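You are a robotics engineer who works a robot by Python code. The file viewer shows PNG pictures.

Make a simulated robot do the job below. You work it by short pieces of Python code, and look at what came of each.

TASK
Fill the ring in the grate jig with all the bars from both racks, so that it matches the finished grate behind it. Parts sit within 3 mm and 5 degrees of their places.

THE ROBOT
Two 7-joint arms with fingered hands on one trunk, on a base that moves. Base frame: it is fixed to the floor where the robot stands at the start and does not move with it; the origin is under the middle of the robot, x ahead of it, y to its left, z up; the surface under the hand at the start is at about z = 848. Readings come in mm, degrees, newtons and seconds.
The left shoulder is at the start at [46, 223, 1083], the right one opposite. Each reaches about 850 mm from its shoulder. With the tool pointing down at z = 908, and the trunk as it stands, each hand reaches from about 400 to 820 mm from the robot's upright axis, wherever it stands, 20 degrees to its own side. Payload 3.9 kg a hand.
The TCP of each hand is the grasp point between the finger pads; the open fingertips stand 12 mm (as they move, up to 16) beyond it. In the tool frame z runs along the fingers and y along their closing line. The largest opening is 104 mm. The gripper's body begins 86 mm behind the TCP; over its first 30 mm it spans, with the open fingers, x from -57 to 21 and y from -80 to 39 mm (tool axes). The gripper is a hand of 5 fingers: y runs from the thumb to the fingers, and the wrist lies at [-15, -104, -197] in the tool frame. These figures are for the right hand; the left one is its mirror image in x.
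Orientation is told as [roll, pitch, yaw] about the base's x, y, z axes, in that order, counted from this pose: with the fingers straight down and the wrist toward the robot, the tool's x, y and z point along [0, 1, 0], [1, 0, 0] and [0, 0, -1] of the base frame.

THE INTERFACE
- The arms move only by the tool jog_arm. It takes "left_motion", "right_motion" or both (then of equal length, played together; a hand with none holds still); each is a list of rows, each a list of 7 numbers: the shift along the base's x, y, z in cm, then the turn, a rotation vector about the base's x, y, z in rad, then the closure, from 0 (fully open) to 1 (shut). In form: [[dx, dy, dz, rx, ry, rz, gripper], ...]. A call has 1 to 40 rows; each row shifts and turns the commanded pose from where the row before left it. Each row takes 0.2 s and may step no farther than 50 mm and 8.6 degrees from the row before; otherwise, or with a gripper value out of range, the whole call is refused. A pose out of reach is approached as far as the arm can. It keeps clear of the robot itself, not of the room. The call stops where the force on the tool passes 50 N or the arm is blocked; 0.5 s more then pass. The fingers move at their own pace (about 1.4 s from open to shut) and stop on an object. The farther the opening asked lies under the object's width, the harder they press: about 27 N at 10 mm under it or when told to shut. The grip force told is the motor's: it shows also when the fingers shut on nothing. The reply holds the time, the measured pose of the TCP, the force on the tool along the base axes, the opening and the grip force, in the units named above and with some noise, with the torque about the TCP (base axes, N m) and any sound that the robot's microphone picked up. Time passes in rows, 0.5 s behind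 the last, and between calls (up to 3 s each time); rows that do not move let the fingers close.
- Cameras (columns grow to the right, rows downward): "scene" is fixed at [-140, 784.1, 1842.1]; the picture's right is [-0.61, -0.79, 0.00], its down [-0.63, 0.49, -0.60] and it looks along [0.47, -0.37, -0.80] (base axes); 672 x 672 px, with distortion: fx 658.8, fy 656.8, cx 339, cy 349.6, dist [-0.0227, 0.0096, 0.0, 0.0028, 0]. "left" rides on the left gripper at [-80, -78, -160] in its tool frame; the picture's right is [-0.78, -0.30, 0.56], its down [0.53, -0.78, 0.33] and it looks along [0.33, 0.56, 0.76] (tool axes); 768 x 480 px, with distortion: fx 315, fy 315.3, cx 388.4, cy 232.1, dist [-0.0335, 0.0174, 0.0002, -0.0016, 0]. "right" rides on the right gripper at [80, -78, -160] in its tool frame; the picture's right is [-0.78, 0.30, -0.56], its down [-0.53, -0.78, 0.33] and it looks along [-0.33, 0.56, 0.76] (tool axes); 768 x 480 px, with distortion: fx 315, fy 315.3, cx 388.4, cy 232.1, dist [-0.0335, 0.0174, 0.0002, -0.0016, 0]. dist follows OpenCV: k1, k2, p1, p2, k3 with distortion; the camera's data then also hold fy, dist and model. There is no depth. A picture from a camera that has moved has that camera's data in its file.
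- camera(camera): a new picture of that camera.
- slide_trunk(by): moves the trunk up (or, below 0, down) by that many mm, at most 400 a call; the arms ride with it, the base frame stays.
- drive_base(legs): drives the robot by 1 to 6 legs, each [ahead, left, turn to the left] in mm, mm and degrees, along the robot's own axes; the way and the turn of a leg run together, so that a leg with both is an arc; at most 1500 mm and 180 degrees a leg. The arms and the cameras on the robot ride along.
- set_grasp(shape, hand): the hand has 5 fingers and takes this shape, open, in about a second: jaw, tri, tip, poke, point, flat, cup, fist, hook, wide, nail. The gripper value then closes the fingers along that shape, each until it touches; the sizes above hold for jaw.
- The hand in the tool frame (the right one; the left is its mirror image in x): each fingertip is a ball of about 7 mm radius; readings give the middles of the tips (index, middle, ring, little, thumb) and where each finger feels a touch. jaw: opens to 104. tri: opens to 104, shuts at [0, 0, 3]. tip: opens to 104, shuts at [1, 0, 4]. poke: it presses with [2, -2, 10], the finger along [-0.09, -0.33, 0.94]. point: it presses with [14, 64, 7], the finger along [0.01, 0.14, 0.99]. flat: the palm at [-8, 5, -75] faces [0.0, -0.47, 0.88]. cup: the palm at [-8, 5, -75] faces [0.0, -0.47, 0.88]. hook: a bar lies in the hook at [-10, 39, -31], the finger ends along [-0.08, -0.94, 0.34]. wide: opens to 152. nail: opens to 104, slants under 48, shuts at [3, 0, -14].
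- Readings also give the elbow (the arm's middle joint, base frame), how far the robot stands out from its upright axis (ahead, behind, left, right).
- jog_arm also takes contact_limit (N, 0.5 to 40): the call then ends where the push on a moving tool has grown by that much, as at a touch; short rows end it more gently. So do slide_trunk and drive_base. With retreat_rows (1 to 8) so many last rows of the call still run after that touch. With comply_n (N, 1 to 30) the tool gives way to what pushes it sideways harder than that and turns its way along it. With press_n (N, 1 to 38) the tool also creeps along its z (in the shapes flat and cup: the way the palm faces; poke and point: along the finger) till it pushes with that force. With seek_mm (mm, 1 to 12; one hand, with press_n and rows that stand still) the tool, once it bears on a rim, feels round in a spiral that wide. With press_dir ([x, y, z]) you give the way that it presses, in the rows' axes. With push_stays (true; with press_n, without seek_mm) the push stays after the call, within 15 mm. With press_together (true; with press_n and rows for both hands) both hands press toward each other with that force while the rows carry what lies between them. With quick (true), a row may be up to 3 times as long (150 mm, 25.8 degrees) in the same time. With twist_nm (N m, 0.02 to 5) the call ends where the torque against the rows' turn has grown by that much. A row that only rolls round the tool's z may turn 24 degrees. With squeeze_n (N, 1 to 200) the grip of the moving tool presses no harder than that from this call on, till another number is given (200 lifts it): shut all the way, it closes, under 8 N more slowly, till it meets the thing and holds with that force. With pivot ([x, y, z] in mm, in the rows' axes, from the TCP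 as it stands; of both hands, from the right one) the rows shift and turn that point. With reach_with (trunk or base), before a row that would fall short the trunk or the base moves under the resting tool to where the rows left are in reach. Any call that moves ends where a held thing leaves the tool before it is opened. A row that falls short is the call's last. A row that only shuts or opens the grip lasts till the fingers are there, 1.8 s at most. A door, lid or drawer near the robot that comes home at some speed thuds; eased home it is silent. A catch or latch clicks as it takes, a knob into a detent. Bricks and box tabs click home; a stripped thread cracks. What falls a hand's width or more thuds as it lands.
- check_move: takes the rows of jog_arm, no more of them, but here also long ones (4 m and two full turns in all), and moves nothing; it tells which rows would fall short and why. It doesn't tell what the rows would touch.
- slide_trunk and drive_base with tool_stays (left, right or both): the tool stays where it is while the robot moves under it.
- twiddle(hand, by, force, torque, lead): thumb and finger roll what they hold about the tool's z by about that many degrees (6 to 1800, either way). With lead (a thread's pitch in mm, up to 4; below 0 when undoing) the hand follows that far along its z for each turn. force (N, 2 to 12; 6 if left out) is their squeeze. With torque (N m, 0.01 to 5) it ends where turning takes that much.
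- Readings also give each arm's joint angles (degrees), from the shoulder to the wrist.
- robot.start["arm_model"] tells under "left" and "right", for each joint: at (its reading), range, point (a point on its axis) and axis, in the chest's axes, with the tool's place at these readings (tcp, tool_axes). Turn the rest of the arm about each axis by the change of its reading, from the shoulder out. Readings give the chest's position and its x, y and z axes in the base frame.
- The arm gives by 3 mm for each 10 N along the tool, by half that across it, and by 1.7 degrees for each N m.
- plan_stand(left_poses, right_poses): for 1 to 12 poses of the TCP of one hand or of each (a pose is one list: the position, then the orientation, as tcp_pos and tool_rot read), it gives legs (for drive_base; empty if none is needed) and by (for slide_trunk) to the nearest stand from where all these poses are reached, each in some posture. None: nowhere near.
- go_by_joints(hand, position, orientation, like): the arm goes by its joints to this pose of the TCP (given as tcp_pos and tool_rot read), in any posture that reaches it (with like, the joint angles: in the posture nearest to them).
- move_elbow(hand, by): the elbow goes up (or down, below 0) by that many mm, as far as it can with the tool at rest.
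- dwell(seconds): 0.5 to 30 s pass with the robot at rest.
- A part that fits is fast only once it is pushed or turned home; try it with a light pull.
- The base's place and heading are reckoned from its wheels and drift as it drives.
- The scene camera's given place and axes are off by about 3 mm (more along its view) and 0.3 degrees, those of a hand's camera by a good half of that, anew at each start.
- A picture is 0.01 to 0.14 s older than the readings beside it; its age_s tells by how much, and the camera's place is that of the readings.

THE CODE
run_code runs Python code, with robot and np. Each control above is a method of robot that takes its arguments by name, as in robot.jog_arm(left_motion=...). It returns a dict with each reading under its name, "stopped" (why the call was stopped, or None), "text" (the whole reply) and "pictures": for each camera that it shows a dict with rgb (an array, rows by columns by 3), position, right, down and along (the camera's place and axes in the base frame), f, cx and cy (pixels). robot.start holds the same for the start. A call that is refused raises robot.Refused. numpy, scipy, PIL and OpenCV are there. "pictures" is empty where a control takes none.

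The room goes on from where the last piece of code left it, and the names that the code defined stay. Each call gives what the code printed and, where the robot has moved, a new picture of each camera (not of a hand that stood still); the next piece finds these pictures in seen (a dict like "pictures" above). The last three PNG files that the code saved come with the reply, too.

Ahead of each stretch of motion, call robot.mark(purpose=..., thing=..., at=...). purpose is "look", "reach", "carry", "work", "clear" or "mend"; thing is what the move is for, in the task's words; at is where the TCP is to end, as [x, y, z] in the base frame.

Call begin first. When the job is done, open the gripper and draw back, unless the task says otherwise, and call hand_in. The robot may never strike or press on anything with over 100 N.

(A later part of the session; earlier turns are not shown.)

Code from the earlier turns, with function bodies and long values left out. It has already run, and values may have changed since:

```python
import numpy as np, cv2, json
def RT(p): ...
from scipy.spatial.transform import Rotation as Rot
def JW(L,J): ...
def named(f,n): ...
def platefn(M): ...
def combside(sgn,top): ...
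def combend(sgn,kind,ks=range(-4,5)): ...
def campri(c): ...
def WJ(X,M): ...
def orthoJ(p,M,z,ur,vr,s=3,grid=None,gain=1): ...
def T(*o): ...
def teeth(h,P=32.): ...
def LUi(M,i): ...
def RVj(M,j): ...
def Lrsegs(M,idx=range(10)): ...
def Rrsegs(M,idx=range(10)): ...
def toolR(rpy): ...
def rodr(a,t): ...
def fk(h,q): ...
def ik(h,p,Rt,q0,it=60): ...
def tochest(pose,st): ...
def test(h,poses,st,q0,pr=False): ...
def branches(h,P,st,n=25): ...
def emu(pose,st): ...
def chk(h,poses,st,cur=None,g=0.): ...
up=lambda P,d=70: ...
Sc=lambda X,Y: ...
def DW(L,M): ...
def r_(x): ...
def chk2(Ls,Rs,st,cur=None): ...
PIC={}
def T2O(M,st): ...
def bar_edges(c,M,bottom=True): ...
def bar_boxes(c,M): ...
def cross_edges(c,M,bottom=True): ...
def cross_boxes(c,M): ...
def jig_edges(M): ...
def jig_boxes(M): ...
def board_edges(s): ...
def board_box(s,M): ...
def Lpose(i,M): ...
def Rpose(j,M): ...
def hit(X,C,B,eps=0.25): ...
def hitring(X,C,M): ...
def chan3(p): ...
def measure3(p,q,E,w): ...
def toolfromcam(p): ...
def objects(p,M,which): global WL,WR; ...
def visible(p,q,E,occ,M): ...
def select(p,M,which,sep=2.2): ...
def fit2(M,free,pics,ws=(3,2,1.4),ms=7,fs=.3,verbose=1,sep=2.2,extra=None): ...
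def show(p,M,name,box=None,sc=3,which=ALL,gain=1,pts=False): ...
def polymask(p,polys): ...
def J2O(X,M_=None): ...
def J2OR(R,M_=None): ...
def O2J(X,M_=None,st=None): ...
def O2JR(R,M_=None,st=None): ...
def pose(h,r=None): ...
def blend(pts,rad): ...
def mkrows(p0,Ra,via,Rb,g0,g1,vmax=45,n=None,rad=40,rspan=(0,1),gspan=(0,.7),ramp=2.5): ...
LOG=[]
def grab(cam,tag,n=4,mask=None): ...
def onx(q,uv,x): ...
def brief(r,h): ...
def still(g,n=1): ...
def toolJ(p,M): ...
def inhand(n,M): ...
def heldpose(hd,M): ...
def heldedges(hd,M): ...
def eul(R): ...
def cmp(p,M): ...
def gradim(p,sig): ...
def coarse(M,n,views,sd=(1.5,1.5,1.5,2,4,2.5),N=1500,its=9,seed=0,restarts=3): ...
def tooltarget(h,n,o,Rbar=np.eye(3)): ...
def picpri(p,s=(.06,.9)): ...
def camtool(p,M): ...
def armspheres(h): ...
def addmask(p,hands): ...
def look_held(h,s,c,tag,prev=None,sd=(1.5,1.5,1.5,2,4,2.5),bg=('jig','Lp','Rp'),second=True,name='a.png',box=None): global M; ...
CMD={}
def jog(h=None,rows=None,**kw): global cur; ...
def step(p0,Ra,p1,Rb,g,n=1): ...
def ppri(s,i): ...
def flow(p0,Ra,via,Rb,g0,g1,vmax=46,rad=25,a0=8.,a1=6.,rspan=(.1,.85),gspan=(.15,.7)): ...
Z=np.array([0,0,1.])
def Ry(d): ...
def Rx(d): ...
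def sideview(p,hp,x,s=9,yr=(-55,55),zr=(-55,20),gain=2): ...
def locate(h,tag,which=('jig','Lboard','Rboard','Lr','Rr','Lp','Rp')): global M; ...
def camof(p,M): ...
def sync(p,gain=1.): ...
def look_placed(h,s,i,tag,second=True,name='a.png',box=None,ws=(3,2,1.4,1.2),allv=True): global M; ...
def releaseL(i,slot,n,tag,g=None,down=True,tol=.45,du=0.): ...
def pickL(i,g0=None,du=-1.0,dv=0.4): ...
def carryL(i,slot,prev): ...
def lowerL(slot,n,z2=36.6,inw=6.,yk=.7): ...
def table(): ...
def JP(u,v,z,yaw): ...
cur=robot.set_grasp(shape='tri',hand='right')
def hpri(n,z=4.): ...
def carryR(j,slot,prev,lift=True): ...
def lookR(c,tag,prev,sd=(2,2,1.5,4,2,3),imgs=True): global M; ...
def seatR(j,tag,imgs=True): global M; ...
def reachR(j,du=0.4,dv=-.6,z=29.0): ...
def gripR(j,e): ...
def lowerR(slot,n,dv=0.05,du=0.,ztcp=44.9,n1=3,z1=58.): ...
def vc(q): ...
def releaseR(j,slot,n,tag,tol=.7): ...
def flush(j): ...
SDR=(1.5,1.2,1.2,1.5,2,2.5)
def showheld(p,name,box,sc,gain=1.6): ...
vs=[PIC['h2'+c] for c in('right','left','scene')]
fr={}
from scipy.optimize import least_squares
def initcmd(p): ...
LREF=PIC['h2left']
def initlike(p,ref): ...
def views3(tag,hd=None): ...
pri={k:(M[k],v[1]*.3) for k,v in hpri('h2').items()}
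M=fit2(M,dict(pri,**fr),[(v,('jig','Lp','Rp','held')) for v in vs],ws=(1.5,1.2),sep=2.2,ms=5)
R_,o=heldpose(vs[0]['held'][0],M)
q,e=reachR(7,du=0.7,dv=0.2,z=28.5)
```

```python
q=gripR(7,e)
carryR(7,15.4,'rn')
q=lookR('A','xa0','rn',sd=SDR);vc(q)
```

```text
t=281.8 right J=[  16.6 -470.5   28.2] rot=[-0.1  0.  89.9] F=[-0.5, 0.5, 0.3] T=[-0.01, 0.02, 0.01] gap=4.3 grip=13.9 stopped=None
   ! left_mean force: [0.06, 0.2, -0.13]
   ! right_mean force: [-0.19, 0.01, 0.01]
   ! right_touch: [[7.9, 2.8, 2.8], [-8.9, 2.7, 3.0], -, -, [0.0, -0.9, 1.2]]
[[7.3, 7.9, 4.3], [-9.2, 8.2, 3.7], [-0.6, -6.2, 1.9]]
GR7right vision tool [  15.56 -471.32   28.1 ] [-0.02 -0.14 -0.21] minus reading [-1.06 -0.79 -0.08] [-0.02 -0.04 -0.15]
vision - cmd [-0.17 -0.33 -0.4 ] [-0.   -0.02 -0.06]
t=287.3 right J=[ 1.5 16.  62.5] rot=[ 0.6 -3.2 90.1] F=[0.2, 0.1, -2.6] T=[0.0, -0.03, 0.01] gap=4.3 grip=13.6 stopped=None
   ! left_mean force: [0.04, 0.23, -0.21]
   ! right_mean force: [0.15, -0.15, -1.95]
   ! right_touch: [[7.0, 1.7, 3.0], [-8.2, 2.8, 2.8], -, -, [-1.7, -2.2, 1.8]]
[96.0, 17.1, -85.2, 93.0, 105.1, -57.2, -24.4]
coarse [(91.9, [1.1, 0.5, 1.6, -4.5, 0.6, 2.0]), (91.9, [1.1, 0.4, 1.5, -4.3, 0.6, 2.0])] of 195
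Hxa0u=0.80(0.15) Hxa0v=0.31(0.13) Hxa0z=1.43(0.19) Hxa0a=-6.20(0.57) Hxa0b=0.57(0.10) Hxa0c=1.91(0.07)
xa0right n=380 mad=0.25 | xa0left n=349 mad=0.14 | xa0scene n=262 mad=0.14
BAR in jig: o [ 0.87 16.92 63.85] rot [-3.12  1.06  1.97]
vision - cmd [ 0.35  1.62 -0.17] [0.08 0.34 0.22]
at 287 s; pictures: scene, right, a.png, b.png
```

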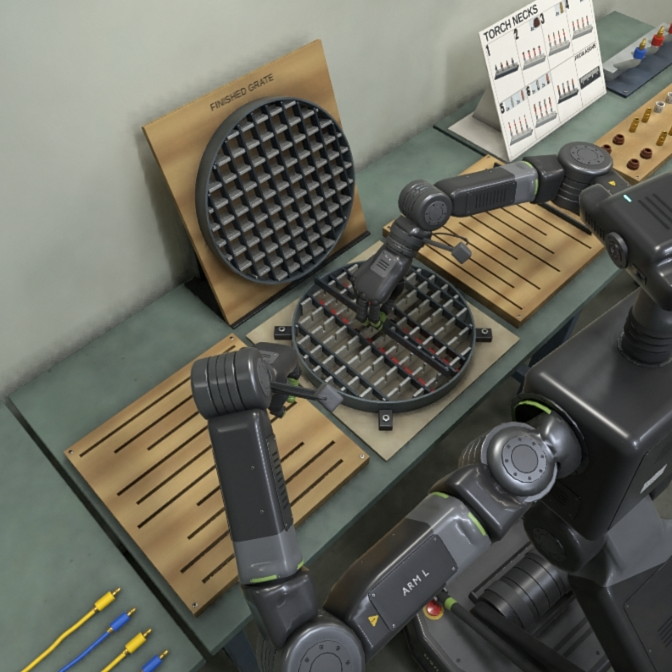

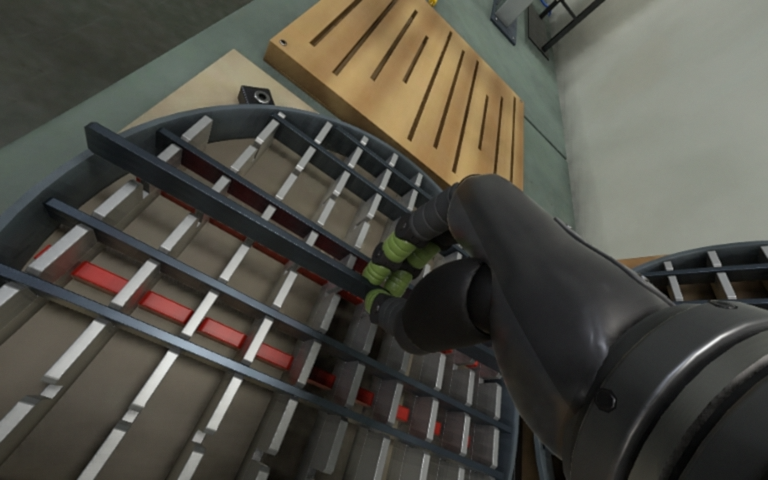

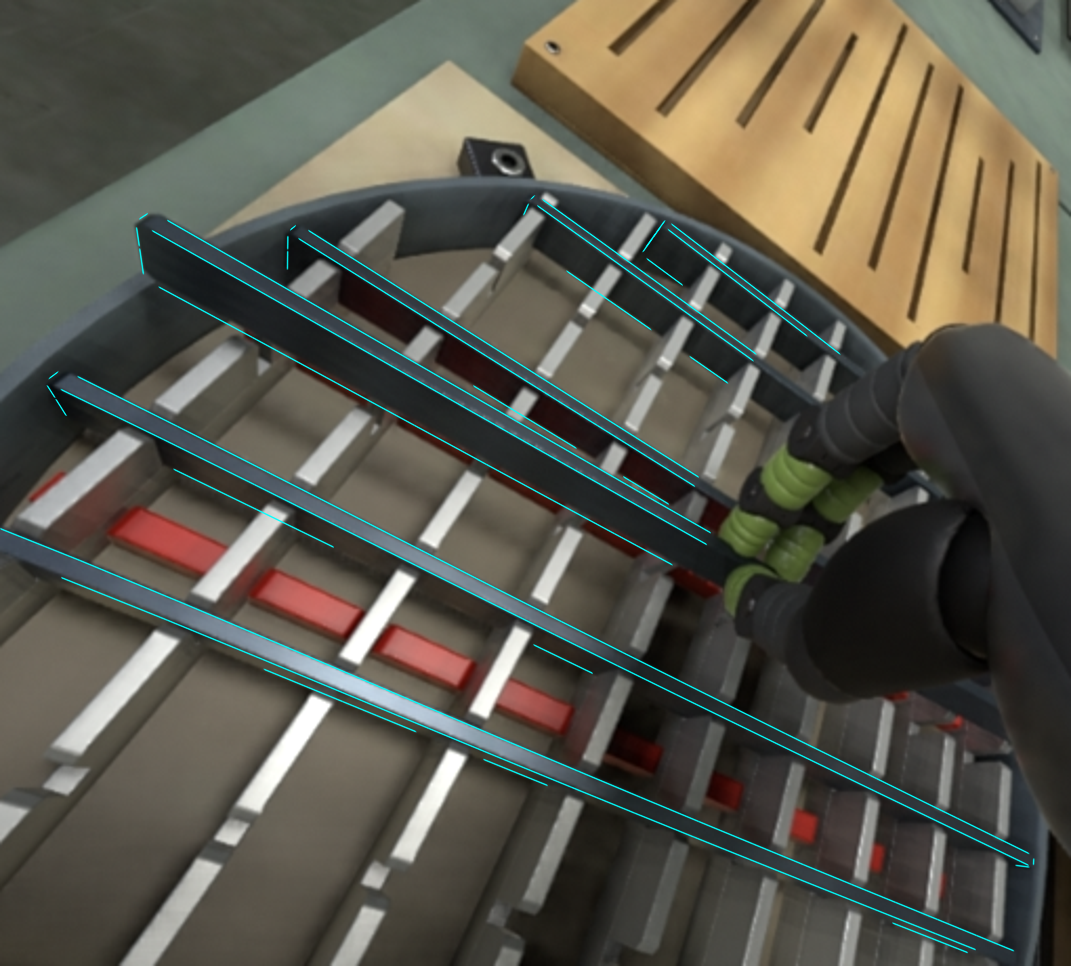

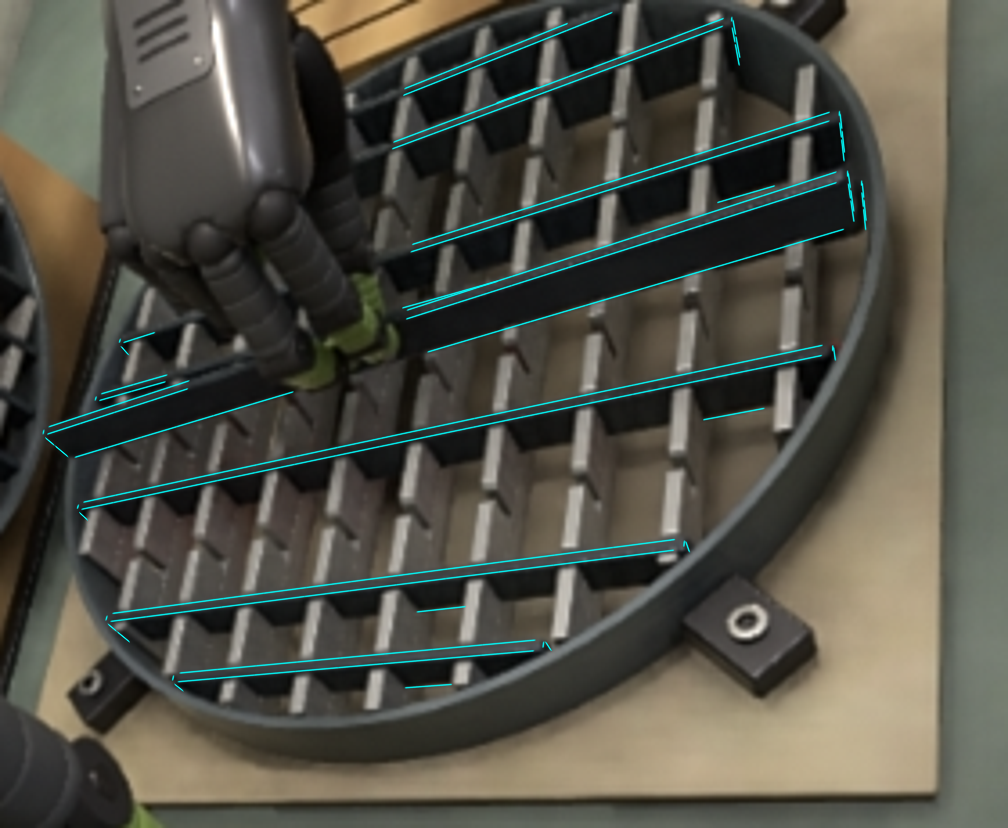

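```python
vs=[PIC['xa0'+c] for c in('right','left','scene')]
M2=dict(M);M2.update(Hxa0a=-3.3,Hxa0z=1.9,Hxa0v=0.2)
fr={};[fr.update(picpri(v,(.2,1.5))) for v in vs[:2]];fr.update(picpri(vs[2],(.02,.3)))
pri={k:(M2[k],v[1]) for k,v in hpri('xa0').items()}
M2=fit2(M2,dict(pri,**fr),[(v,('jig','Lp','Rp','held')) for v in vs],ws=(1.2,1.),sep=2.2,ms=5)
R_,o=heldpose(vs[0]['held'][0],M2);print(o.round(2),eul(R_).round(2))
show(vs[0],M2,'b.png',(75,110,275,270),5.5,gain=1.8,which=('held',))
```

```text
Hxa0u=0.69(0.15) Hxa0v=0.25(0.13) Hxa0z=1.49(0.19) Hxa0a=-5.79(0.56) Hxa0b=0.59(0.10) Hxa0c=1.89(0.07)
xa0right n=354 mad=0.22 | xa0left n=344 mad=0.15 | xa0scene n=258 mad=0.14
[ 0.71 16.86 63.9 ] [-2.7   1.07  1.93]
at 287 s; pictures: b.png
```

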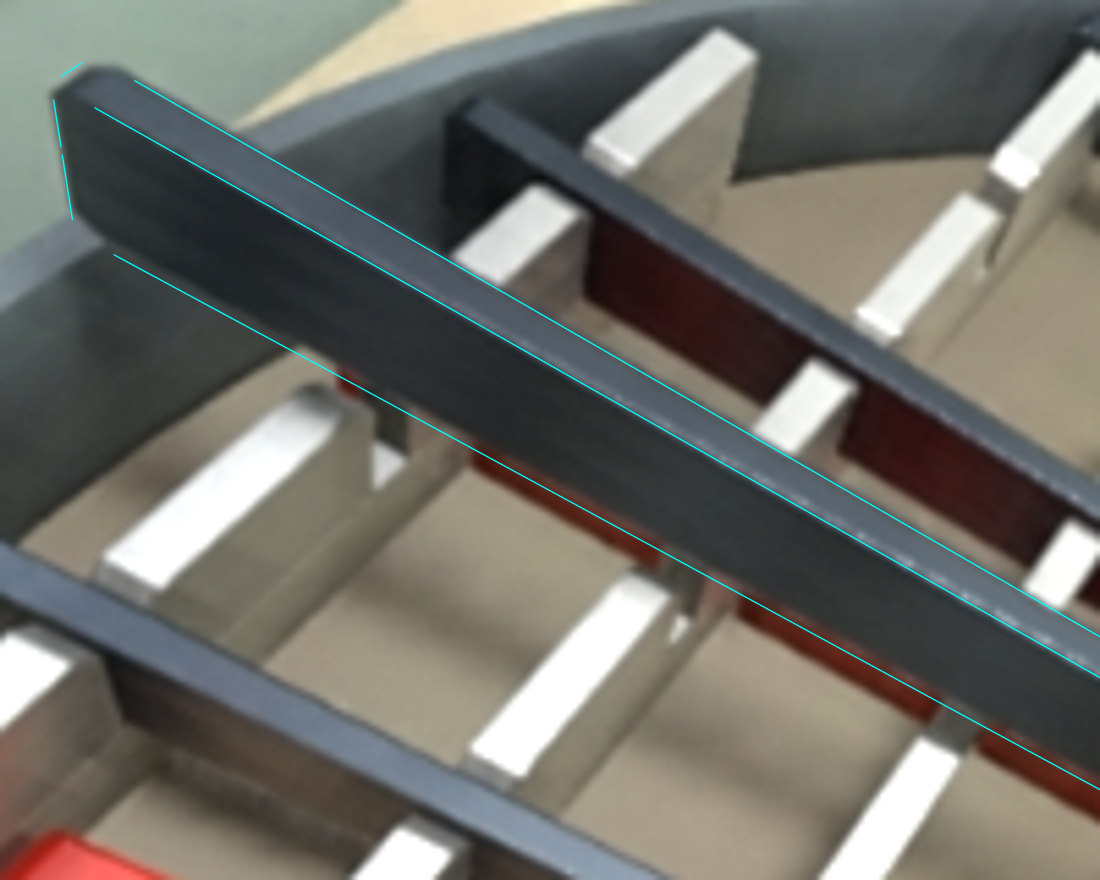

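```python
M=M2;M['Hxa0a']=-4.3;M['Hxa0z']=1.7
sync(q,.75)
p,R=CMD['right'];tg,Rg=tooltarget('right','xa0',[0,16.05,58.0])
robot.mark(purpose='carry',thing='cross bar',at=list((tg-11*Z).round()))
r=jog('right',step(p,R,tg,Rg,1,4)+still(1,2))
q=lookR('A','xa1','xa0',sd=(1,1,1,1.2,1,1.5));vc(q)
```

```text
vision - cmd [ 0.32  1.62 -0.17] [0.08 0.32 0.21]
t=289.3 right J=[ 0.3 13.9 55.9] rot=[-0.4 -4.1 88. ] F=[-0.1, -0.2, -2.6] T=[0.02, -0.01, 0.0] gap=4.3 grip=13.9 stopped=None
   ! left_mean force: [0.1, 0.16, -0.23]
   ! right_mean force: [0.05, -0.03, -1.94]
   ! right_touch: [[6.4, 2.6, 3.5], [-8.3, 2.7, 2.7], -, -, [-1.5, -1.9, 2.2]]
coarse [(90.4, [0.9, 0.5, 1.2, -5.3, 0.9, 2.0]), (90.4, [0.9, 0.5, 1.3, -5.3, 0.9, 2.0])] of 197
Hxa1u=0.45(0.13) Hxa1v=0.24(0.14) Hxa1z=1.35(0.19) Hxa1a=-5.95(0.49) Hxa1b=0.71(0.10) Hxa1c=1.90(0.07)
xa1right n=380 mad=0.26 | xa1left n=350 mad=0.14 | xa1scene n=265 mad=0.15
BAR in jig: o [ 0.52 15.14 57.49] rot [-1.93  0.39  0.03]
vision - cmd [ 0.74 -0.94 -0.15] [-0.28  0.25  0.02]
at 289 s; pictures: scene, right, a.png, b.png
```

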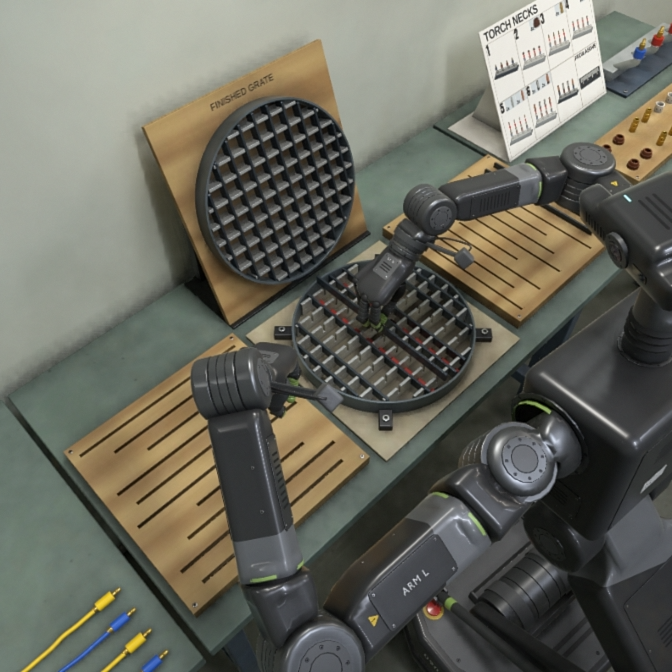

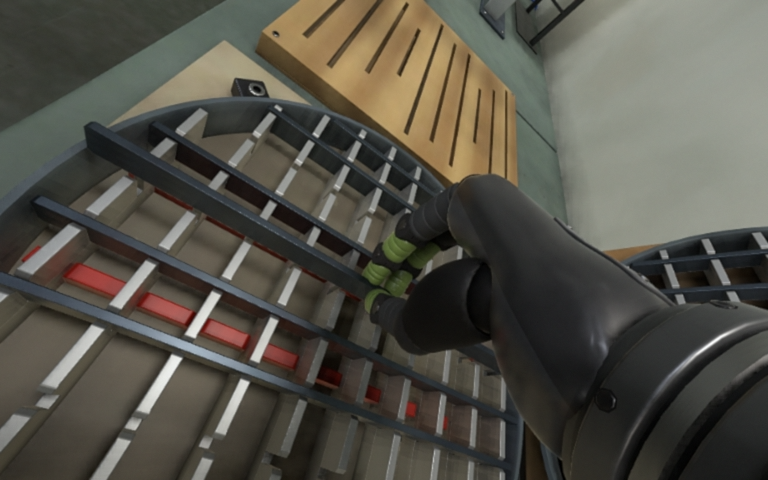

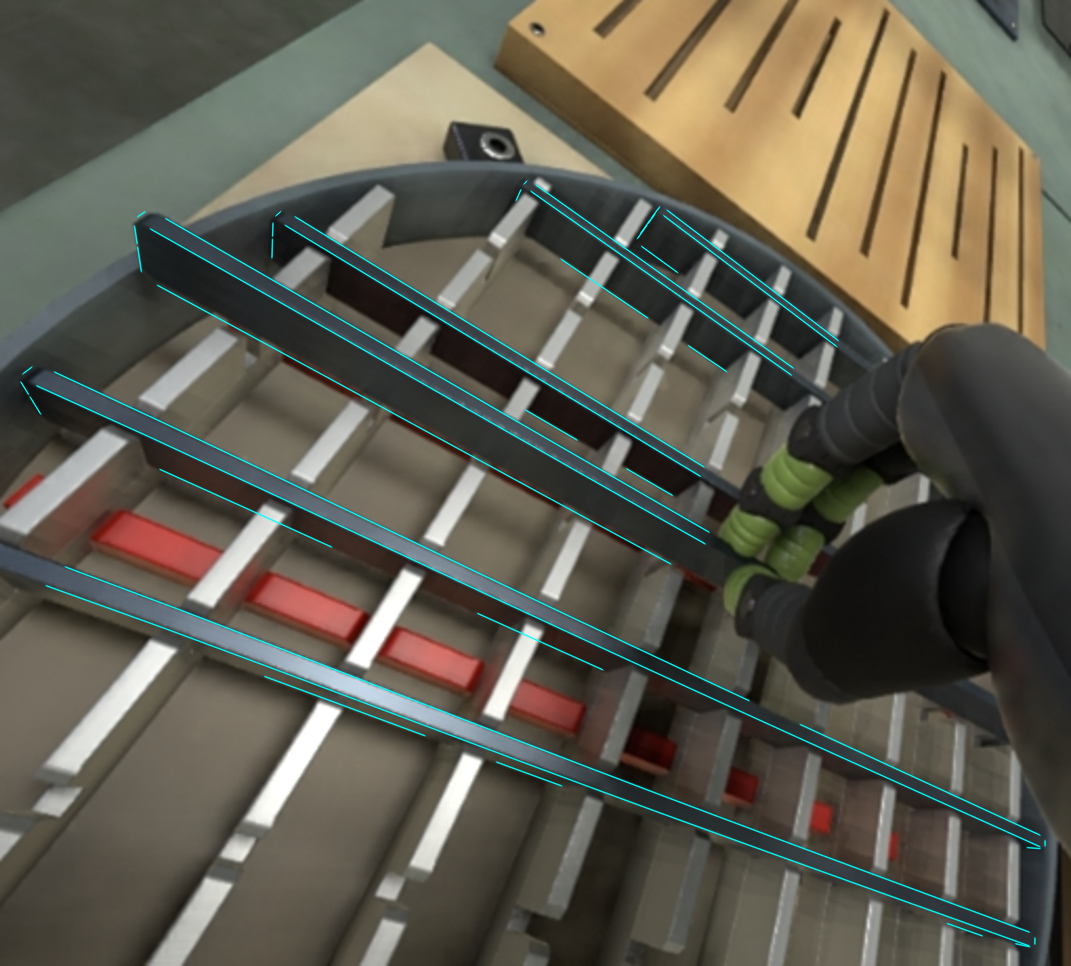

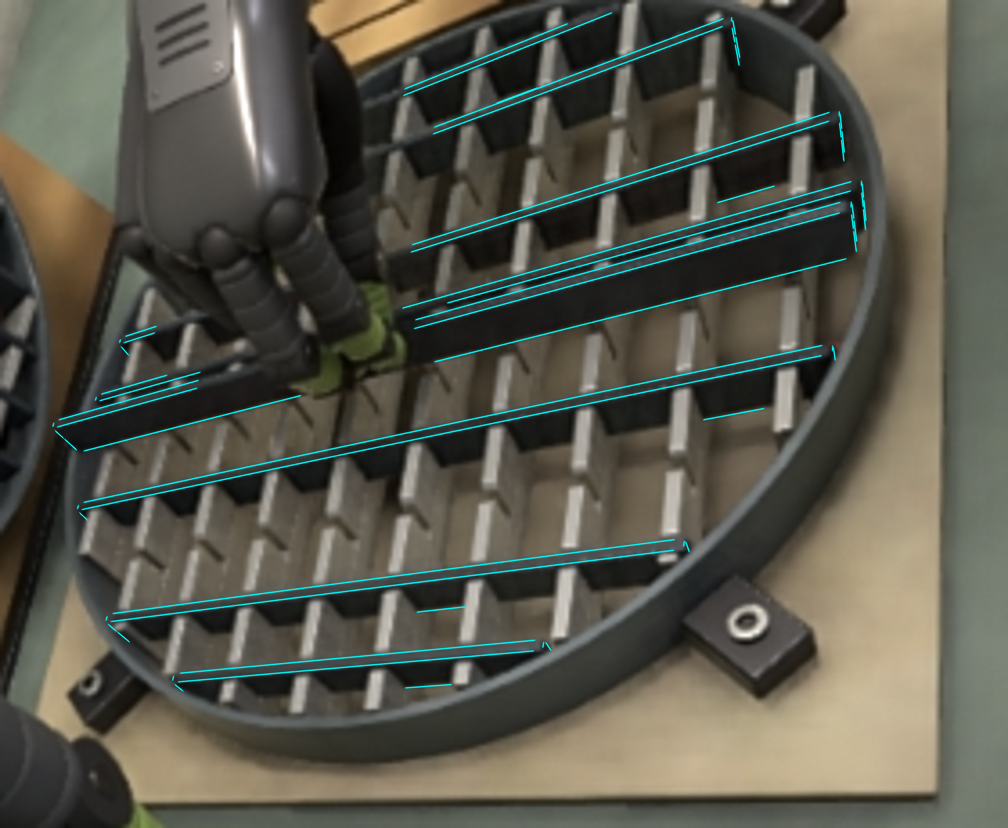

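```python
M['Hxa1a']=-4.8
sync(q,.7)
r=lowerR(16,'xa1',n1=2,du=-.2,z1=56.8)
q=lookR('A','xa2','xa1',sd=(1,1,1,1.2,1.2,1.2));vc(q)
```

```text
vision - cmd [ 0.74 -0.94 -0.15] [-0.28  0.25  0.02]
t=291.1 right J=[-1.6 15.  45.1] rot=[-0.8 -4.6 88.1] F=[2.4, 0.7, -1.2] T=[-0.01, 0.01, -0.02] gap=4.4 grip=13.9 stopped=None
   ! left_mean force: [-0.08, -0.08, -0.04]
   ! right_mean force: [1.49, 1.27, -1.56]
   ! right_touch: [[6.4, 1.7, 3.8], [-8.3, 3.3, 3.0], -, -, [-1.1, -1.1, 2.7]]
coarse [(71.1, [0.9, 0.9, 0.9, -3.6, 2.9, 2.0]), (71.0, [0.9, 0.9, 0.9, -3.5, 2.9, 2.0])] of 149
Hxa2u=1.12(0.16) Hxa2v=0.45(0.14) Hxa2z=1.50(0.27) Hxa2a=-4.49(0.86) Hxa2b=2.74(0.14) Hxa2c=1.87(0.07)
xa2right n=352 mad=0.23 | xa2left n=345 mad=0.16 | xa2scene n=251 mad=0.16
BAR in jig: o [-0.31 15.75 46.39] rot [ 0.09  1.81 -0.05]
vision - cmd [-0.78 -0.48 -0.06] [-0.26 -0.22 -0.1 ]
at 291 s; pictures: scene, right, a.png, b.png
```

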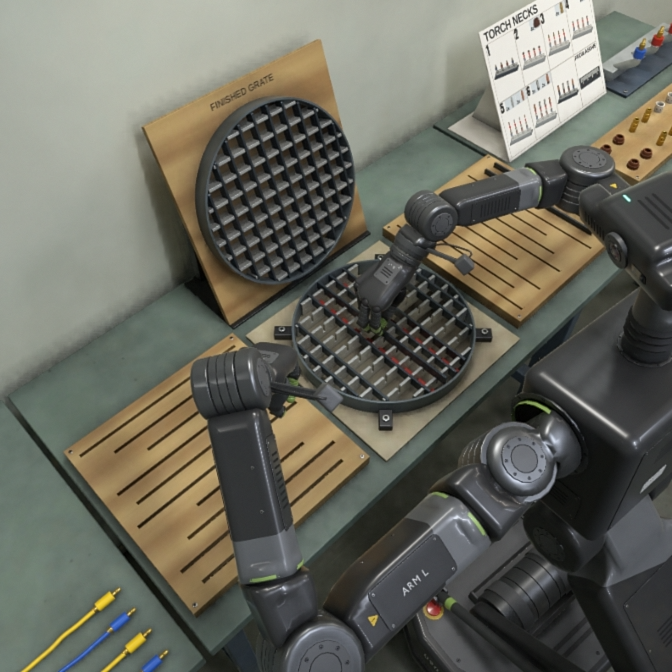

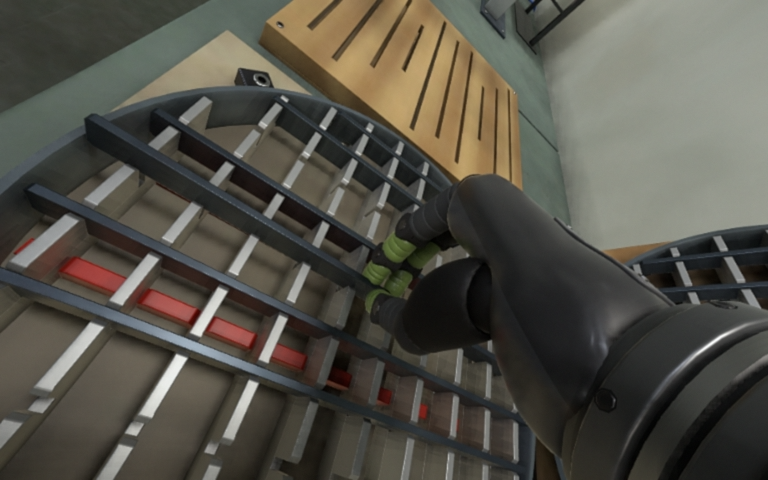

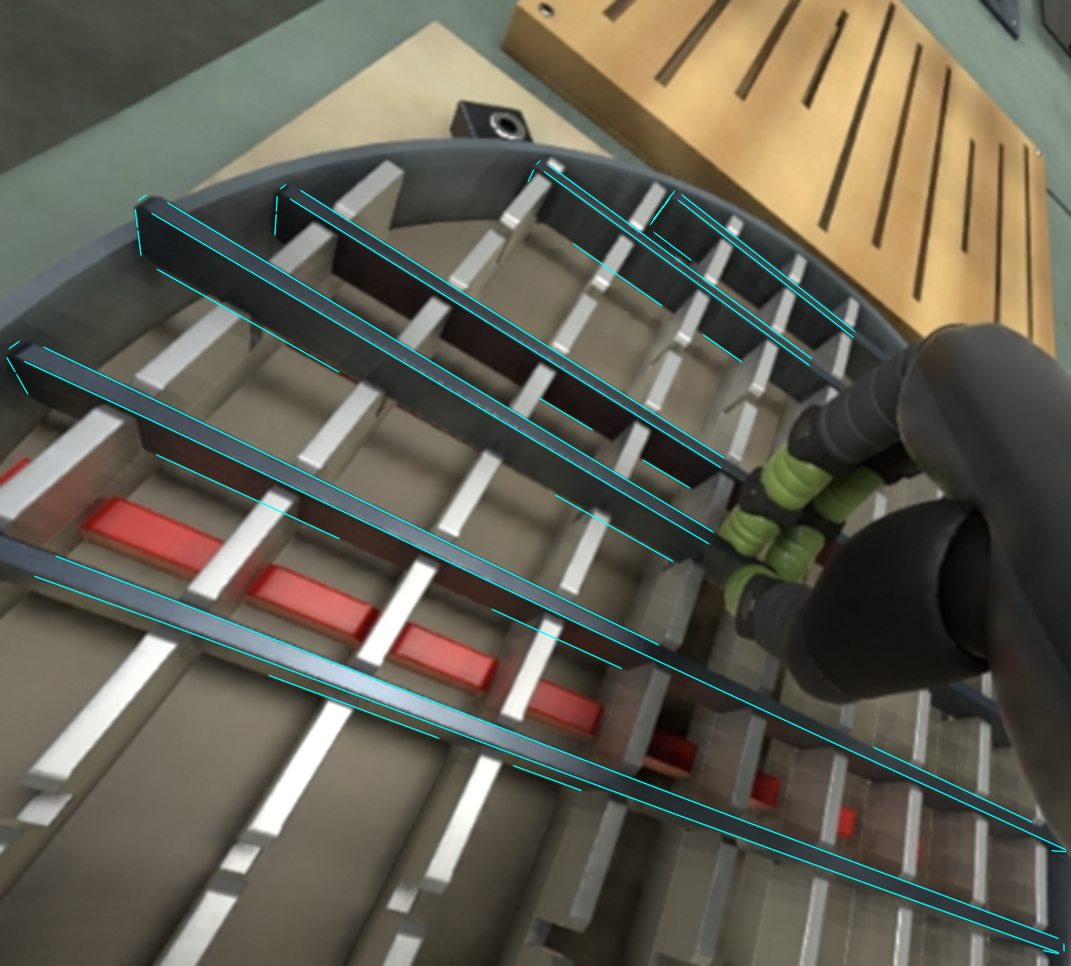

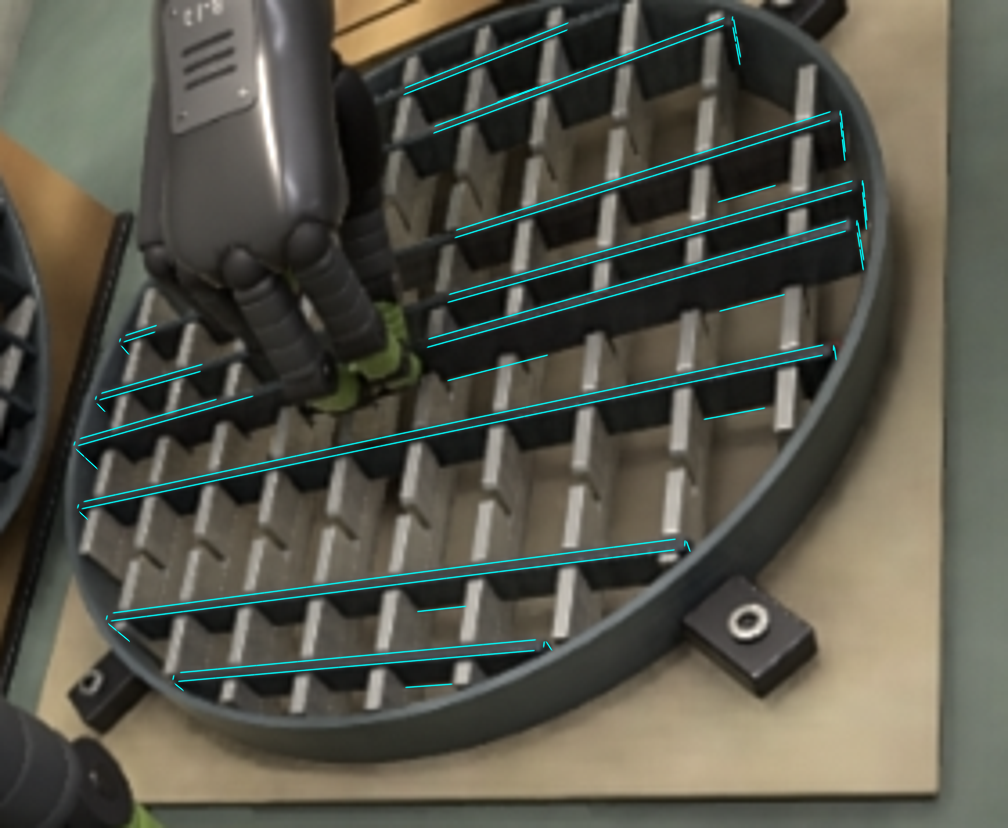

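```python
q=releaseR(7,16,'xa2','s7r')
```

```text
trim [ 0.28  0.   -0.14]
t=292.4 right J=[-0.4 15.2 45. ] rot=[-0.8 -4.6 88.1] F=[-0.5, -0.2, 0.3] T=[0.02, 0.0, -0.02] gap=11.4 grip=0.1 stopped=None
   ! left_mean force: [0.13, -0.12, -0.33]
   ! right_mean force: [0.81, 0.51, -0.57]
Rp7u=0.10(0.29) Rp7v=0.32(0.22) Rp7z=0.11(0.51) Rp7a=1.01(0.40) Rp7b=0.04(0.25) Rp7c=-0.03(0.09)
s7rright n=370 mad=0.23 | s7rleft n=345 mad=0.14 | s7rscene n=257 mad=0.15
vision - cmd [-1.96 -0.54  0.52] [-0.27 -0.21 -0.06]
at 292 s; pictures: scene, right, a.png, b.png
```

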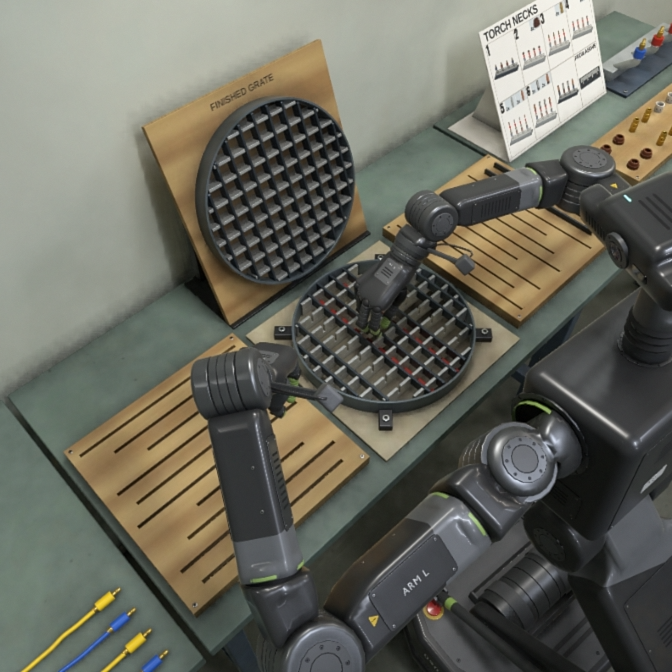

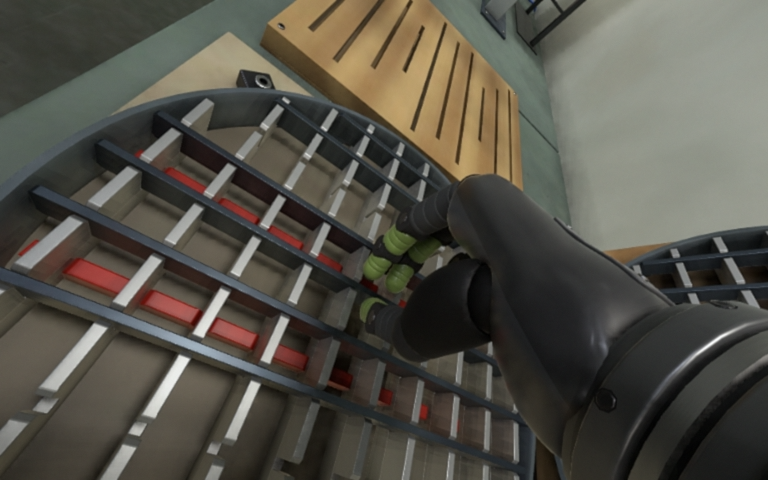

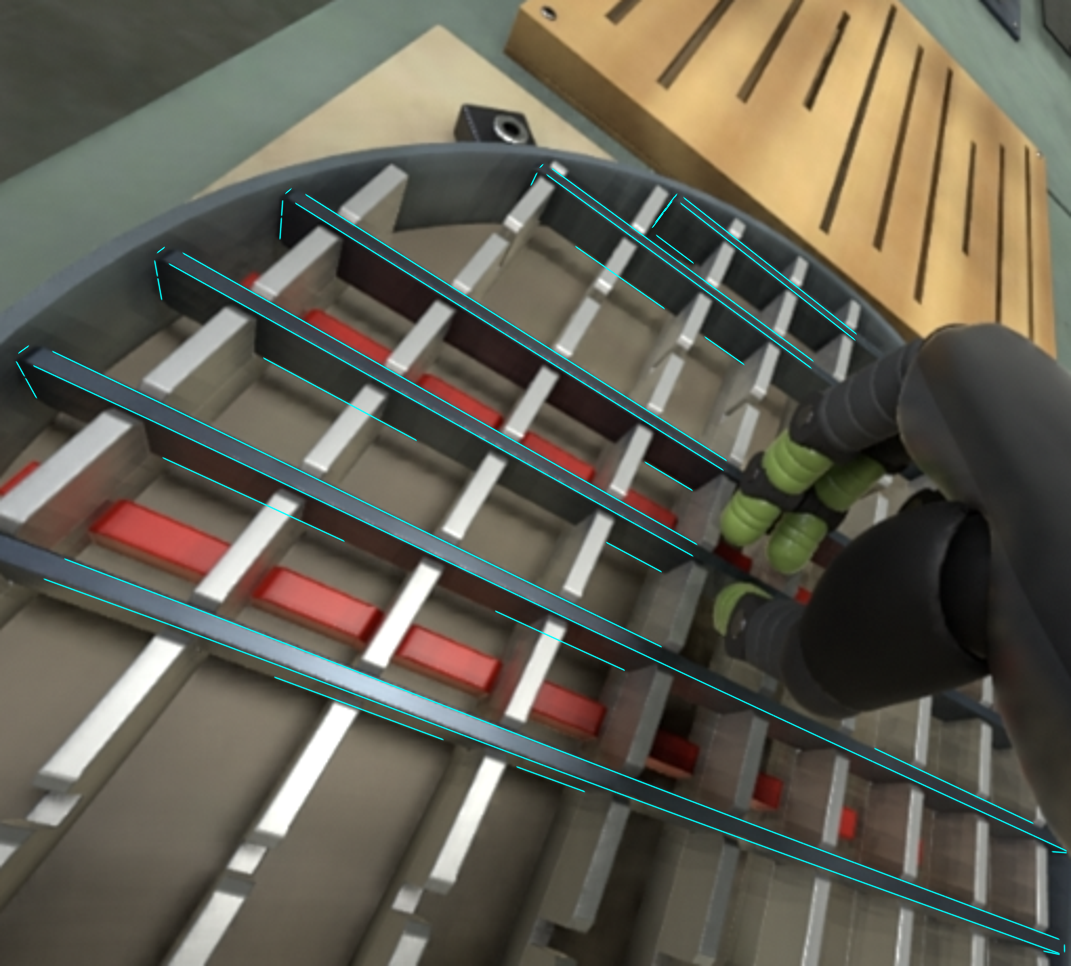

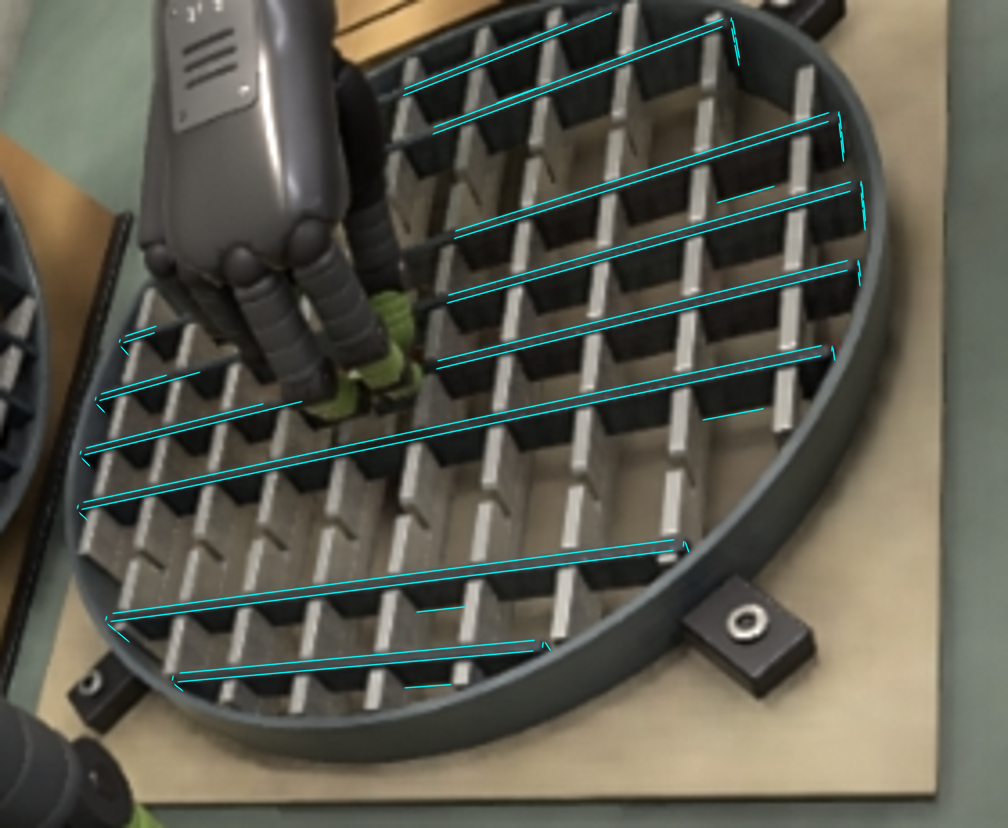

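```python
p3=PIC['s7rscene'];qc=camof(p3,M);Rc,tc=RT(qc)
def ray(px,py):
    K=np.array([[qc['f'],0,qc['cx']],[0,qc['fy'],qc['cy']],[0,0,1]]);x=cv2.undistortPoints(np.array([[[px,py]]],float),K,np.array(qc['dist']))[0,0]
    return Rc.T@np.r_[x,1]
z0=JW(np.array([[0,0,0.]]),M)[0][2]
for nm,px,py,h in[('sign foot L',509,162,-8),('sign foot R',606,96,-8),('sign base corner',434,127,-8),('parts board corner',582,152,15),('parts board near',634,172,15)]:
    d=ray(px,py);X=tc+d*(z0+h-tc[2])/d[2];print(nm,WJ(X,M).round())
print('elbow now',O2J(np.array(cur['right_elbow'])).round(),[ (O2J(np.array(l['right_tcp_pos'])).round().tolist(),O2J(np.array(l['right_elbow'])).round().tolist()) for l in LOG[-7:-5]])
print([RVj(M,j) for j in(8,9)])
```

```text
sign foot L [ 157. -606.   -8.]
sign foot R [  147. -1016.    -8.]
sign base corner [ 374. -583.   -8.]
parts board corner [  45. -734.   15.]
parts board near [ -81. -757.   15.]
elbow now [-110. -386.  219.] [([-3.0, 145.0, 46.0], [-90.0, -252.0, 225.0]), ([17.0, -470.0, 29.0], [-271.0, -558.0, 211.0])]
[np.float64(-504.38033665354527), np.float64(-538.4287424143702)]
at 292 s; pictures: none, as the robot has not moved
```

```python
for k,v in zip('uvzabc',(.3,0.4,1.4,-3.3,0,0.5)):M['Hrn'+k]=v
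q,e=reachR(8,du=-0.1,dv=0.2,z=28.7)
e[1]-=.8
show(q,M,'c.png',(20,20,530,480),2.1,gain=1.25,which=('Rr','Rboard','jig'))
print(e);assert np.abs(e).max()<2.2
q=gripR(8,e)
carryR(8,-80.8,'rn')
q=lookR('C','xc0','rn',sd=SDR);vc(q)
```

```text
t=297.2 right J=[  16.1 -504.3   29.2] rot=[-0.3 -0.2 89.8] F=[-0.2, 0.7, -0.8] T=[-0.01, 0.0, -0.01] gap=14.5 grip=0.1 stopped=None
KR8right vision tool [  15.1  -505.21   29.84] [ 0.1  -0.15 -0.18] minus reading [-0.96 -0.94  0.66] [-0.1   0.15 -0.01]
vision - cmd [ 0.37 -1.03  1.14] [ 0.1  -0.15 -0.18]
err [-0.3   0.83 -0.91]
[-0.29688018  0.0270545  -0.91454604]
t=298.5 right J=[  15.8 -503.7   28.8] rot=[-0.3 -0.2 89.8] F=[-0.2, 0.1, -0.6] T=[0.0, 0.01, 0.01] gap=5.5 grip=13.3 stopped=None
   ! left_mean force: [-0.03, 0.09, -0.25]
   ! right_mean force: [0.05, -0.18, -0.13]
   ! right_touch: [[7.9, 3.0, 2.9], [-10.0, 3.0, 2.5], -, -, [-0.9, -1.8, 1.8]]
[[8.0, 8.6, 3.3], [-9.2, 8.8, 3.1], [-0.1, -6.1, 2.8]]
GR8right vision tool [  15.34 -504.62   28.06] [ 0.24 -0.22 -0.12] minus reading [-0.49 -0.87 -0.72] [0.04 0.08 0.04]
vision - cmd [ 0.31  0.39 -1.56] [ 0.16 -0.1   0.02]
t=303.9 right J=[ -0.5 -81.   63.1] rot=[ 0.  -3.2 90. ] F=[0.0, 0.6, -0.9] T=[-0.02, 0.0, -0.03] gap=4.9 grip=13.8 stopped=None
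   ! left_mean force: [-0.1, -0.01, -0.14]
   ! right_mean force: [0.03, 0.18, -1.71]
   ! right_touch: [[8.0, 3.1, 3.5], [-10.5, 3.0, 3.4], -, -, [-0.4, -1.4, 1.5]]
[94.3, 32.1, -82.9, 100.0, 109.2, -60.8, -32.8]
coarse [(87.9, [1.2, 0.4, 0.1, -4.0, -0.7, -0.8]), (87.9, [1.3, 0.5, 0.1, -4.0, -0.7, -0.8])] of 166
Hxc0u=1.01(0.19) Hxc0v=0.26(0.14) Hxc0z=0.70(0.19) Hxc0a=-2.71(0.32) Hxc0b=-0.76(0.12) Hxc0c=-0.68(0.07)
xc0right n=430 mad=0.20 | xc0left n=358 mad=0.13 | xc0scene n=276 mad=0.14
BAR in jig: o [  0.47 -80.34  64.8 ] rot [ 0.43 -0.65 -0.77]
vision - cmd [-0.24  0.55  1.52] [-0.16  0.08  0.43]
at 304 s; pictures: scene, right, c.png, a.png, b.png
```

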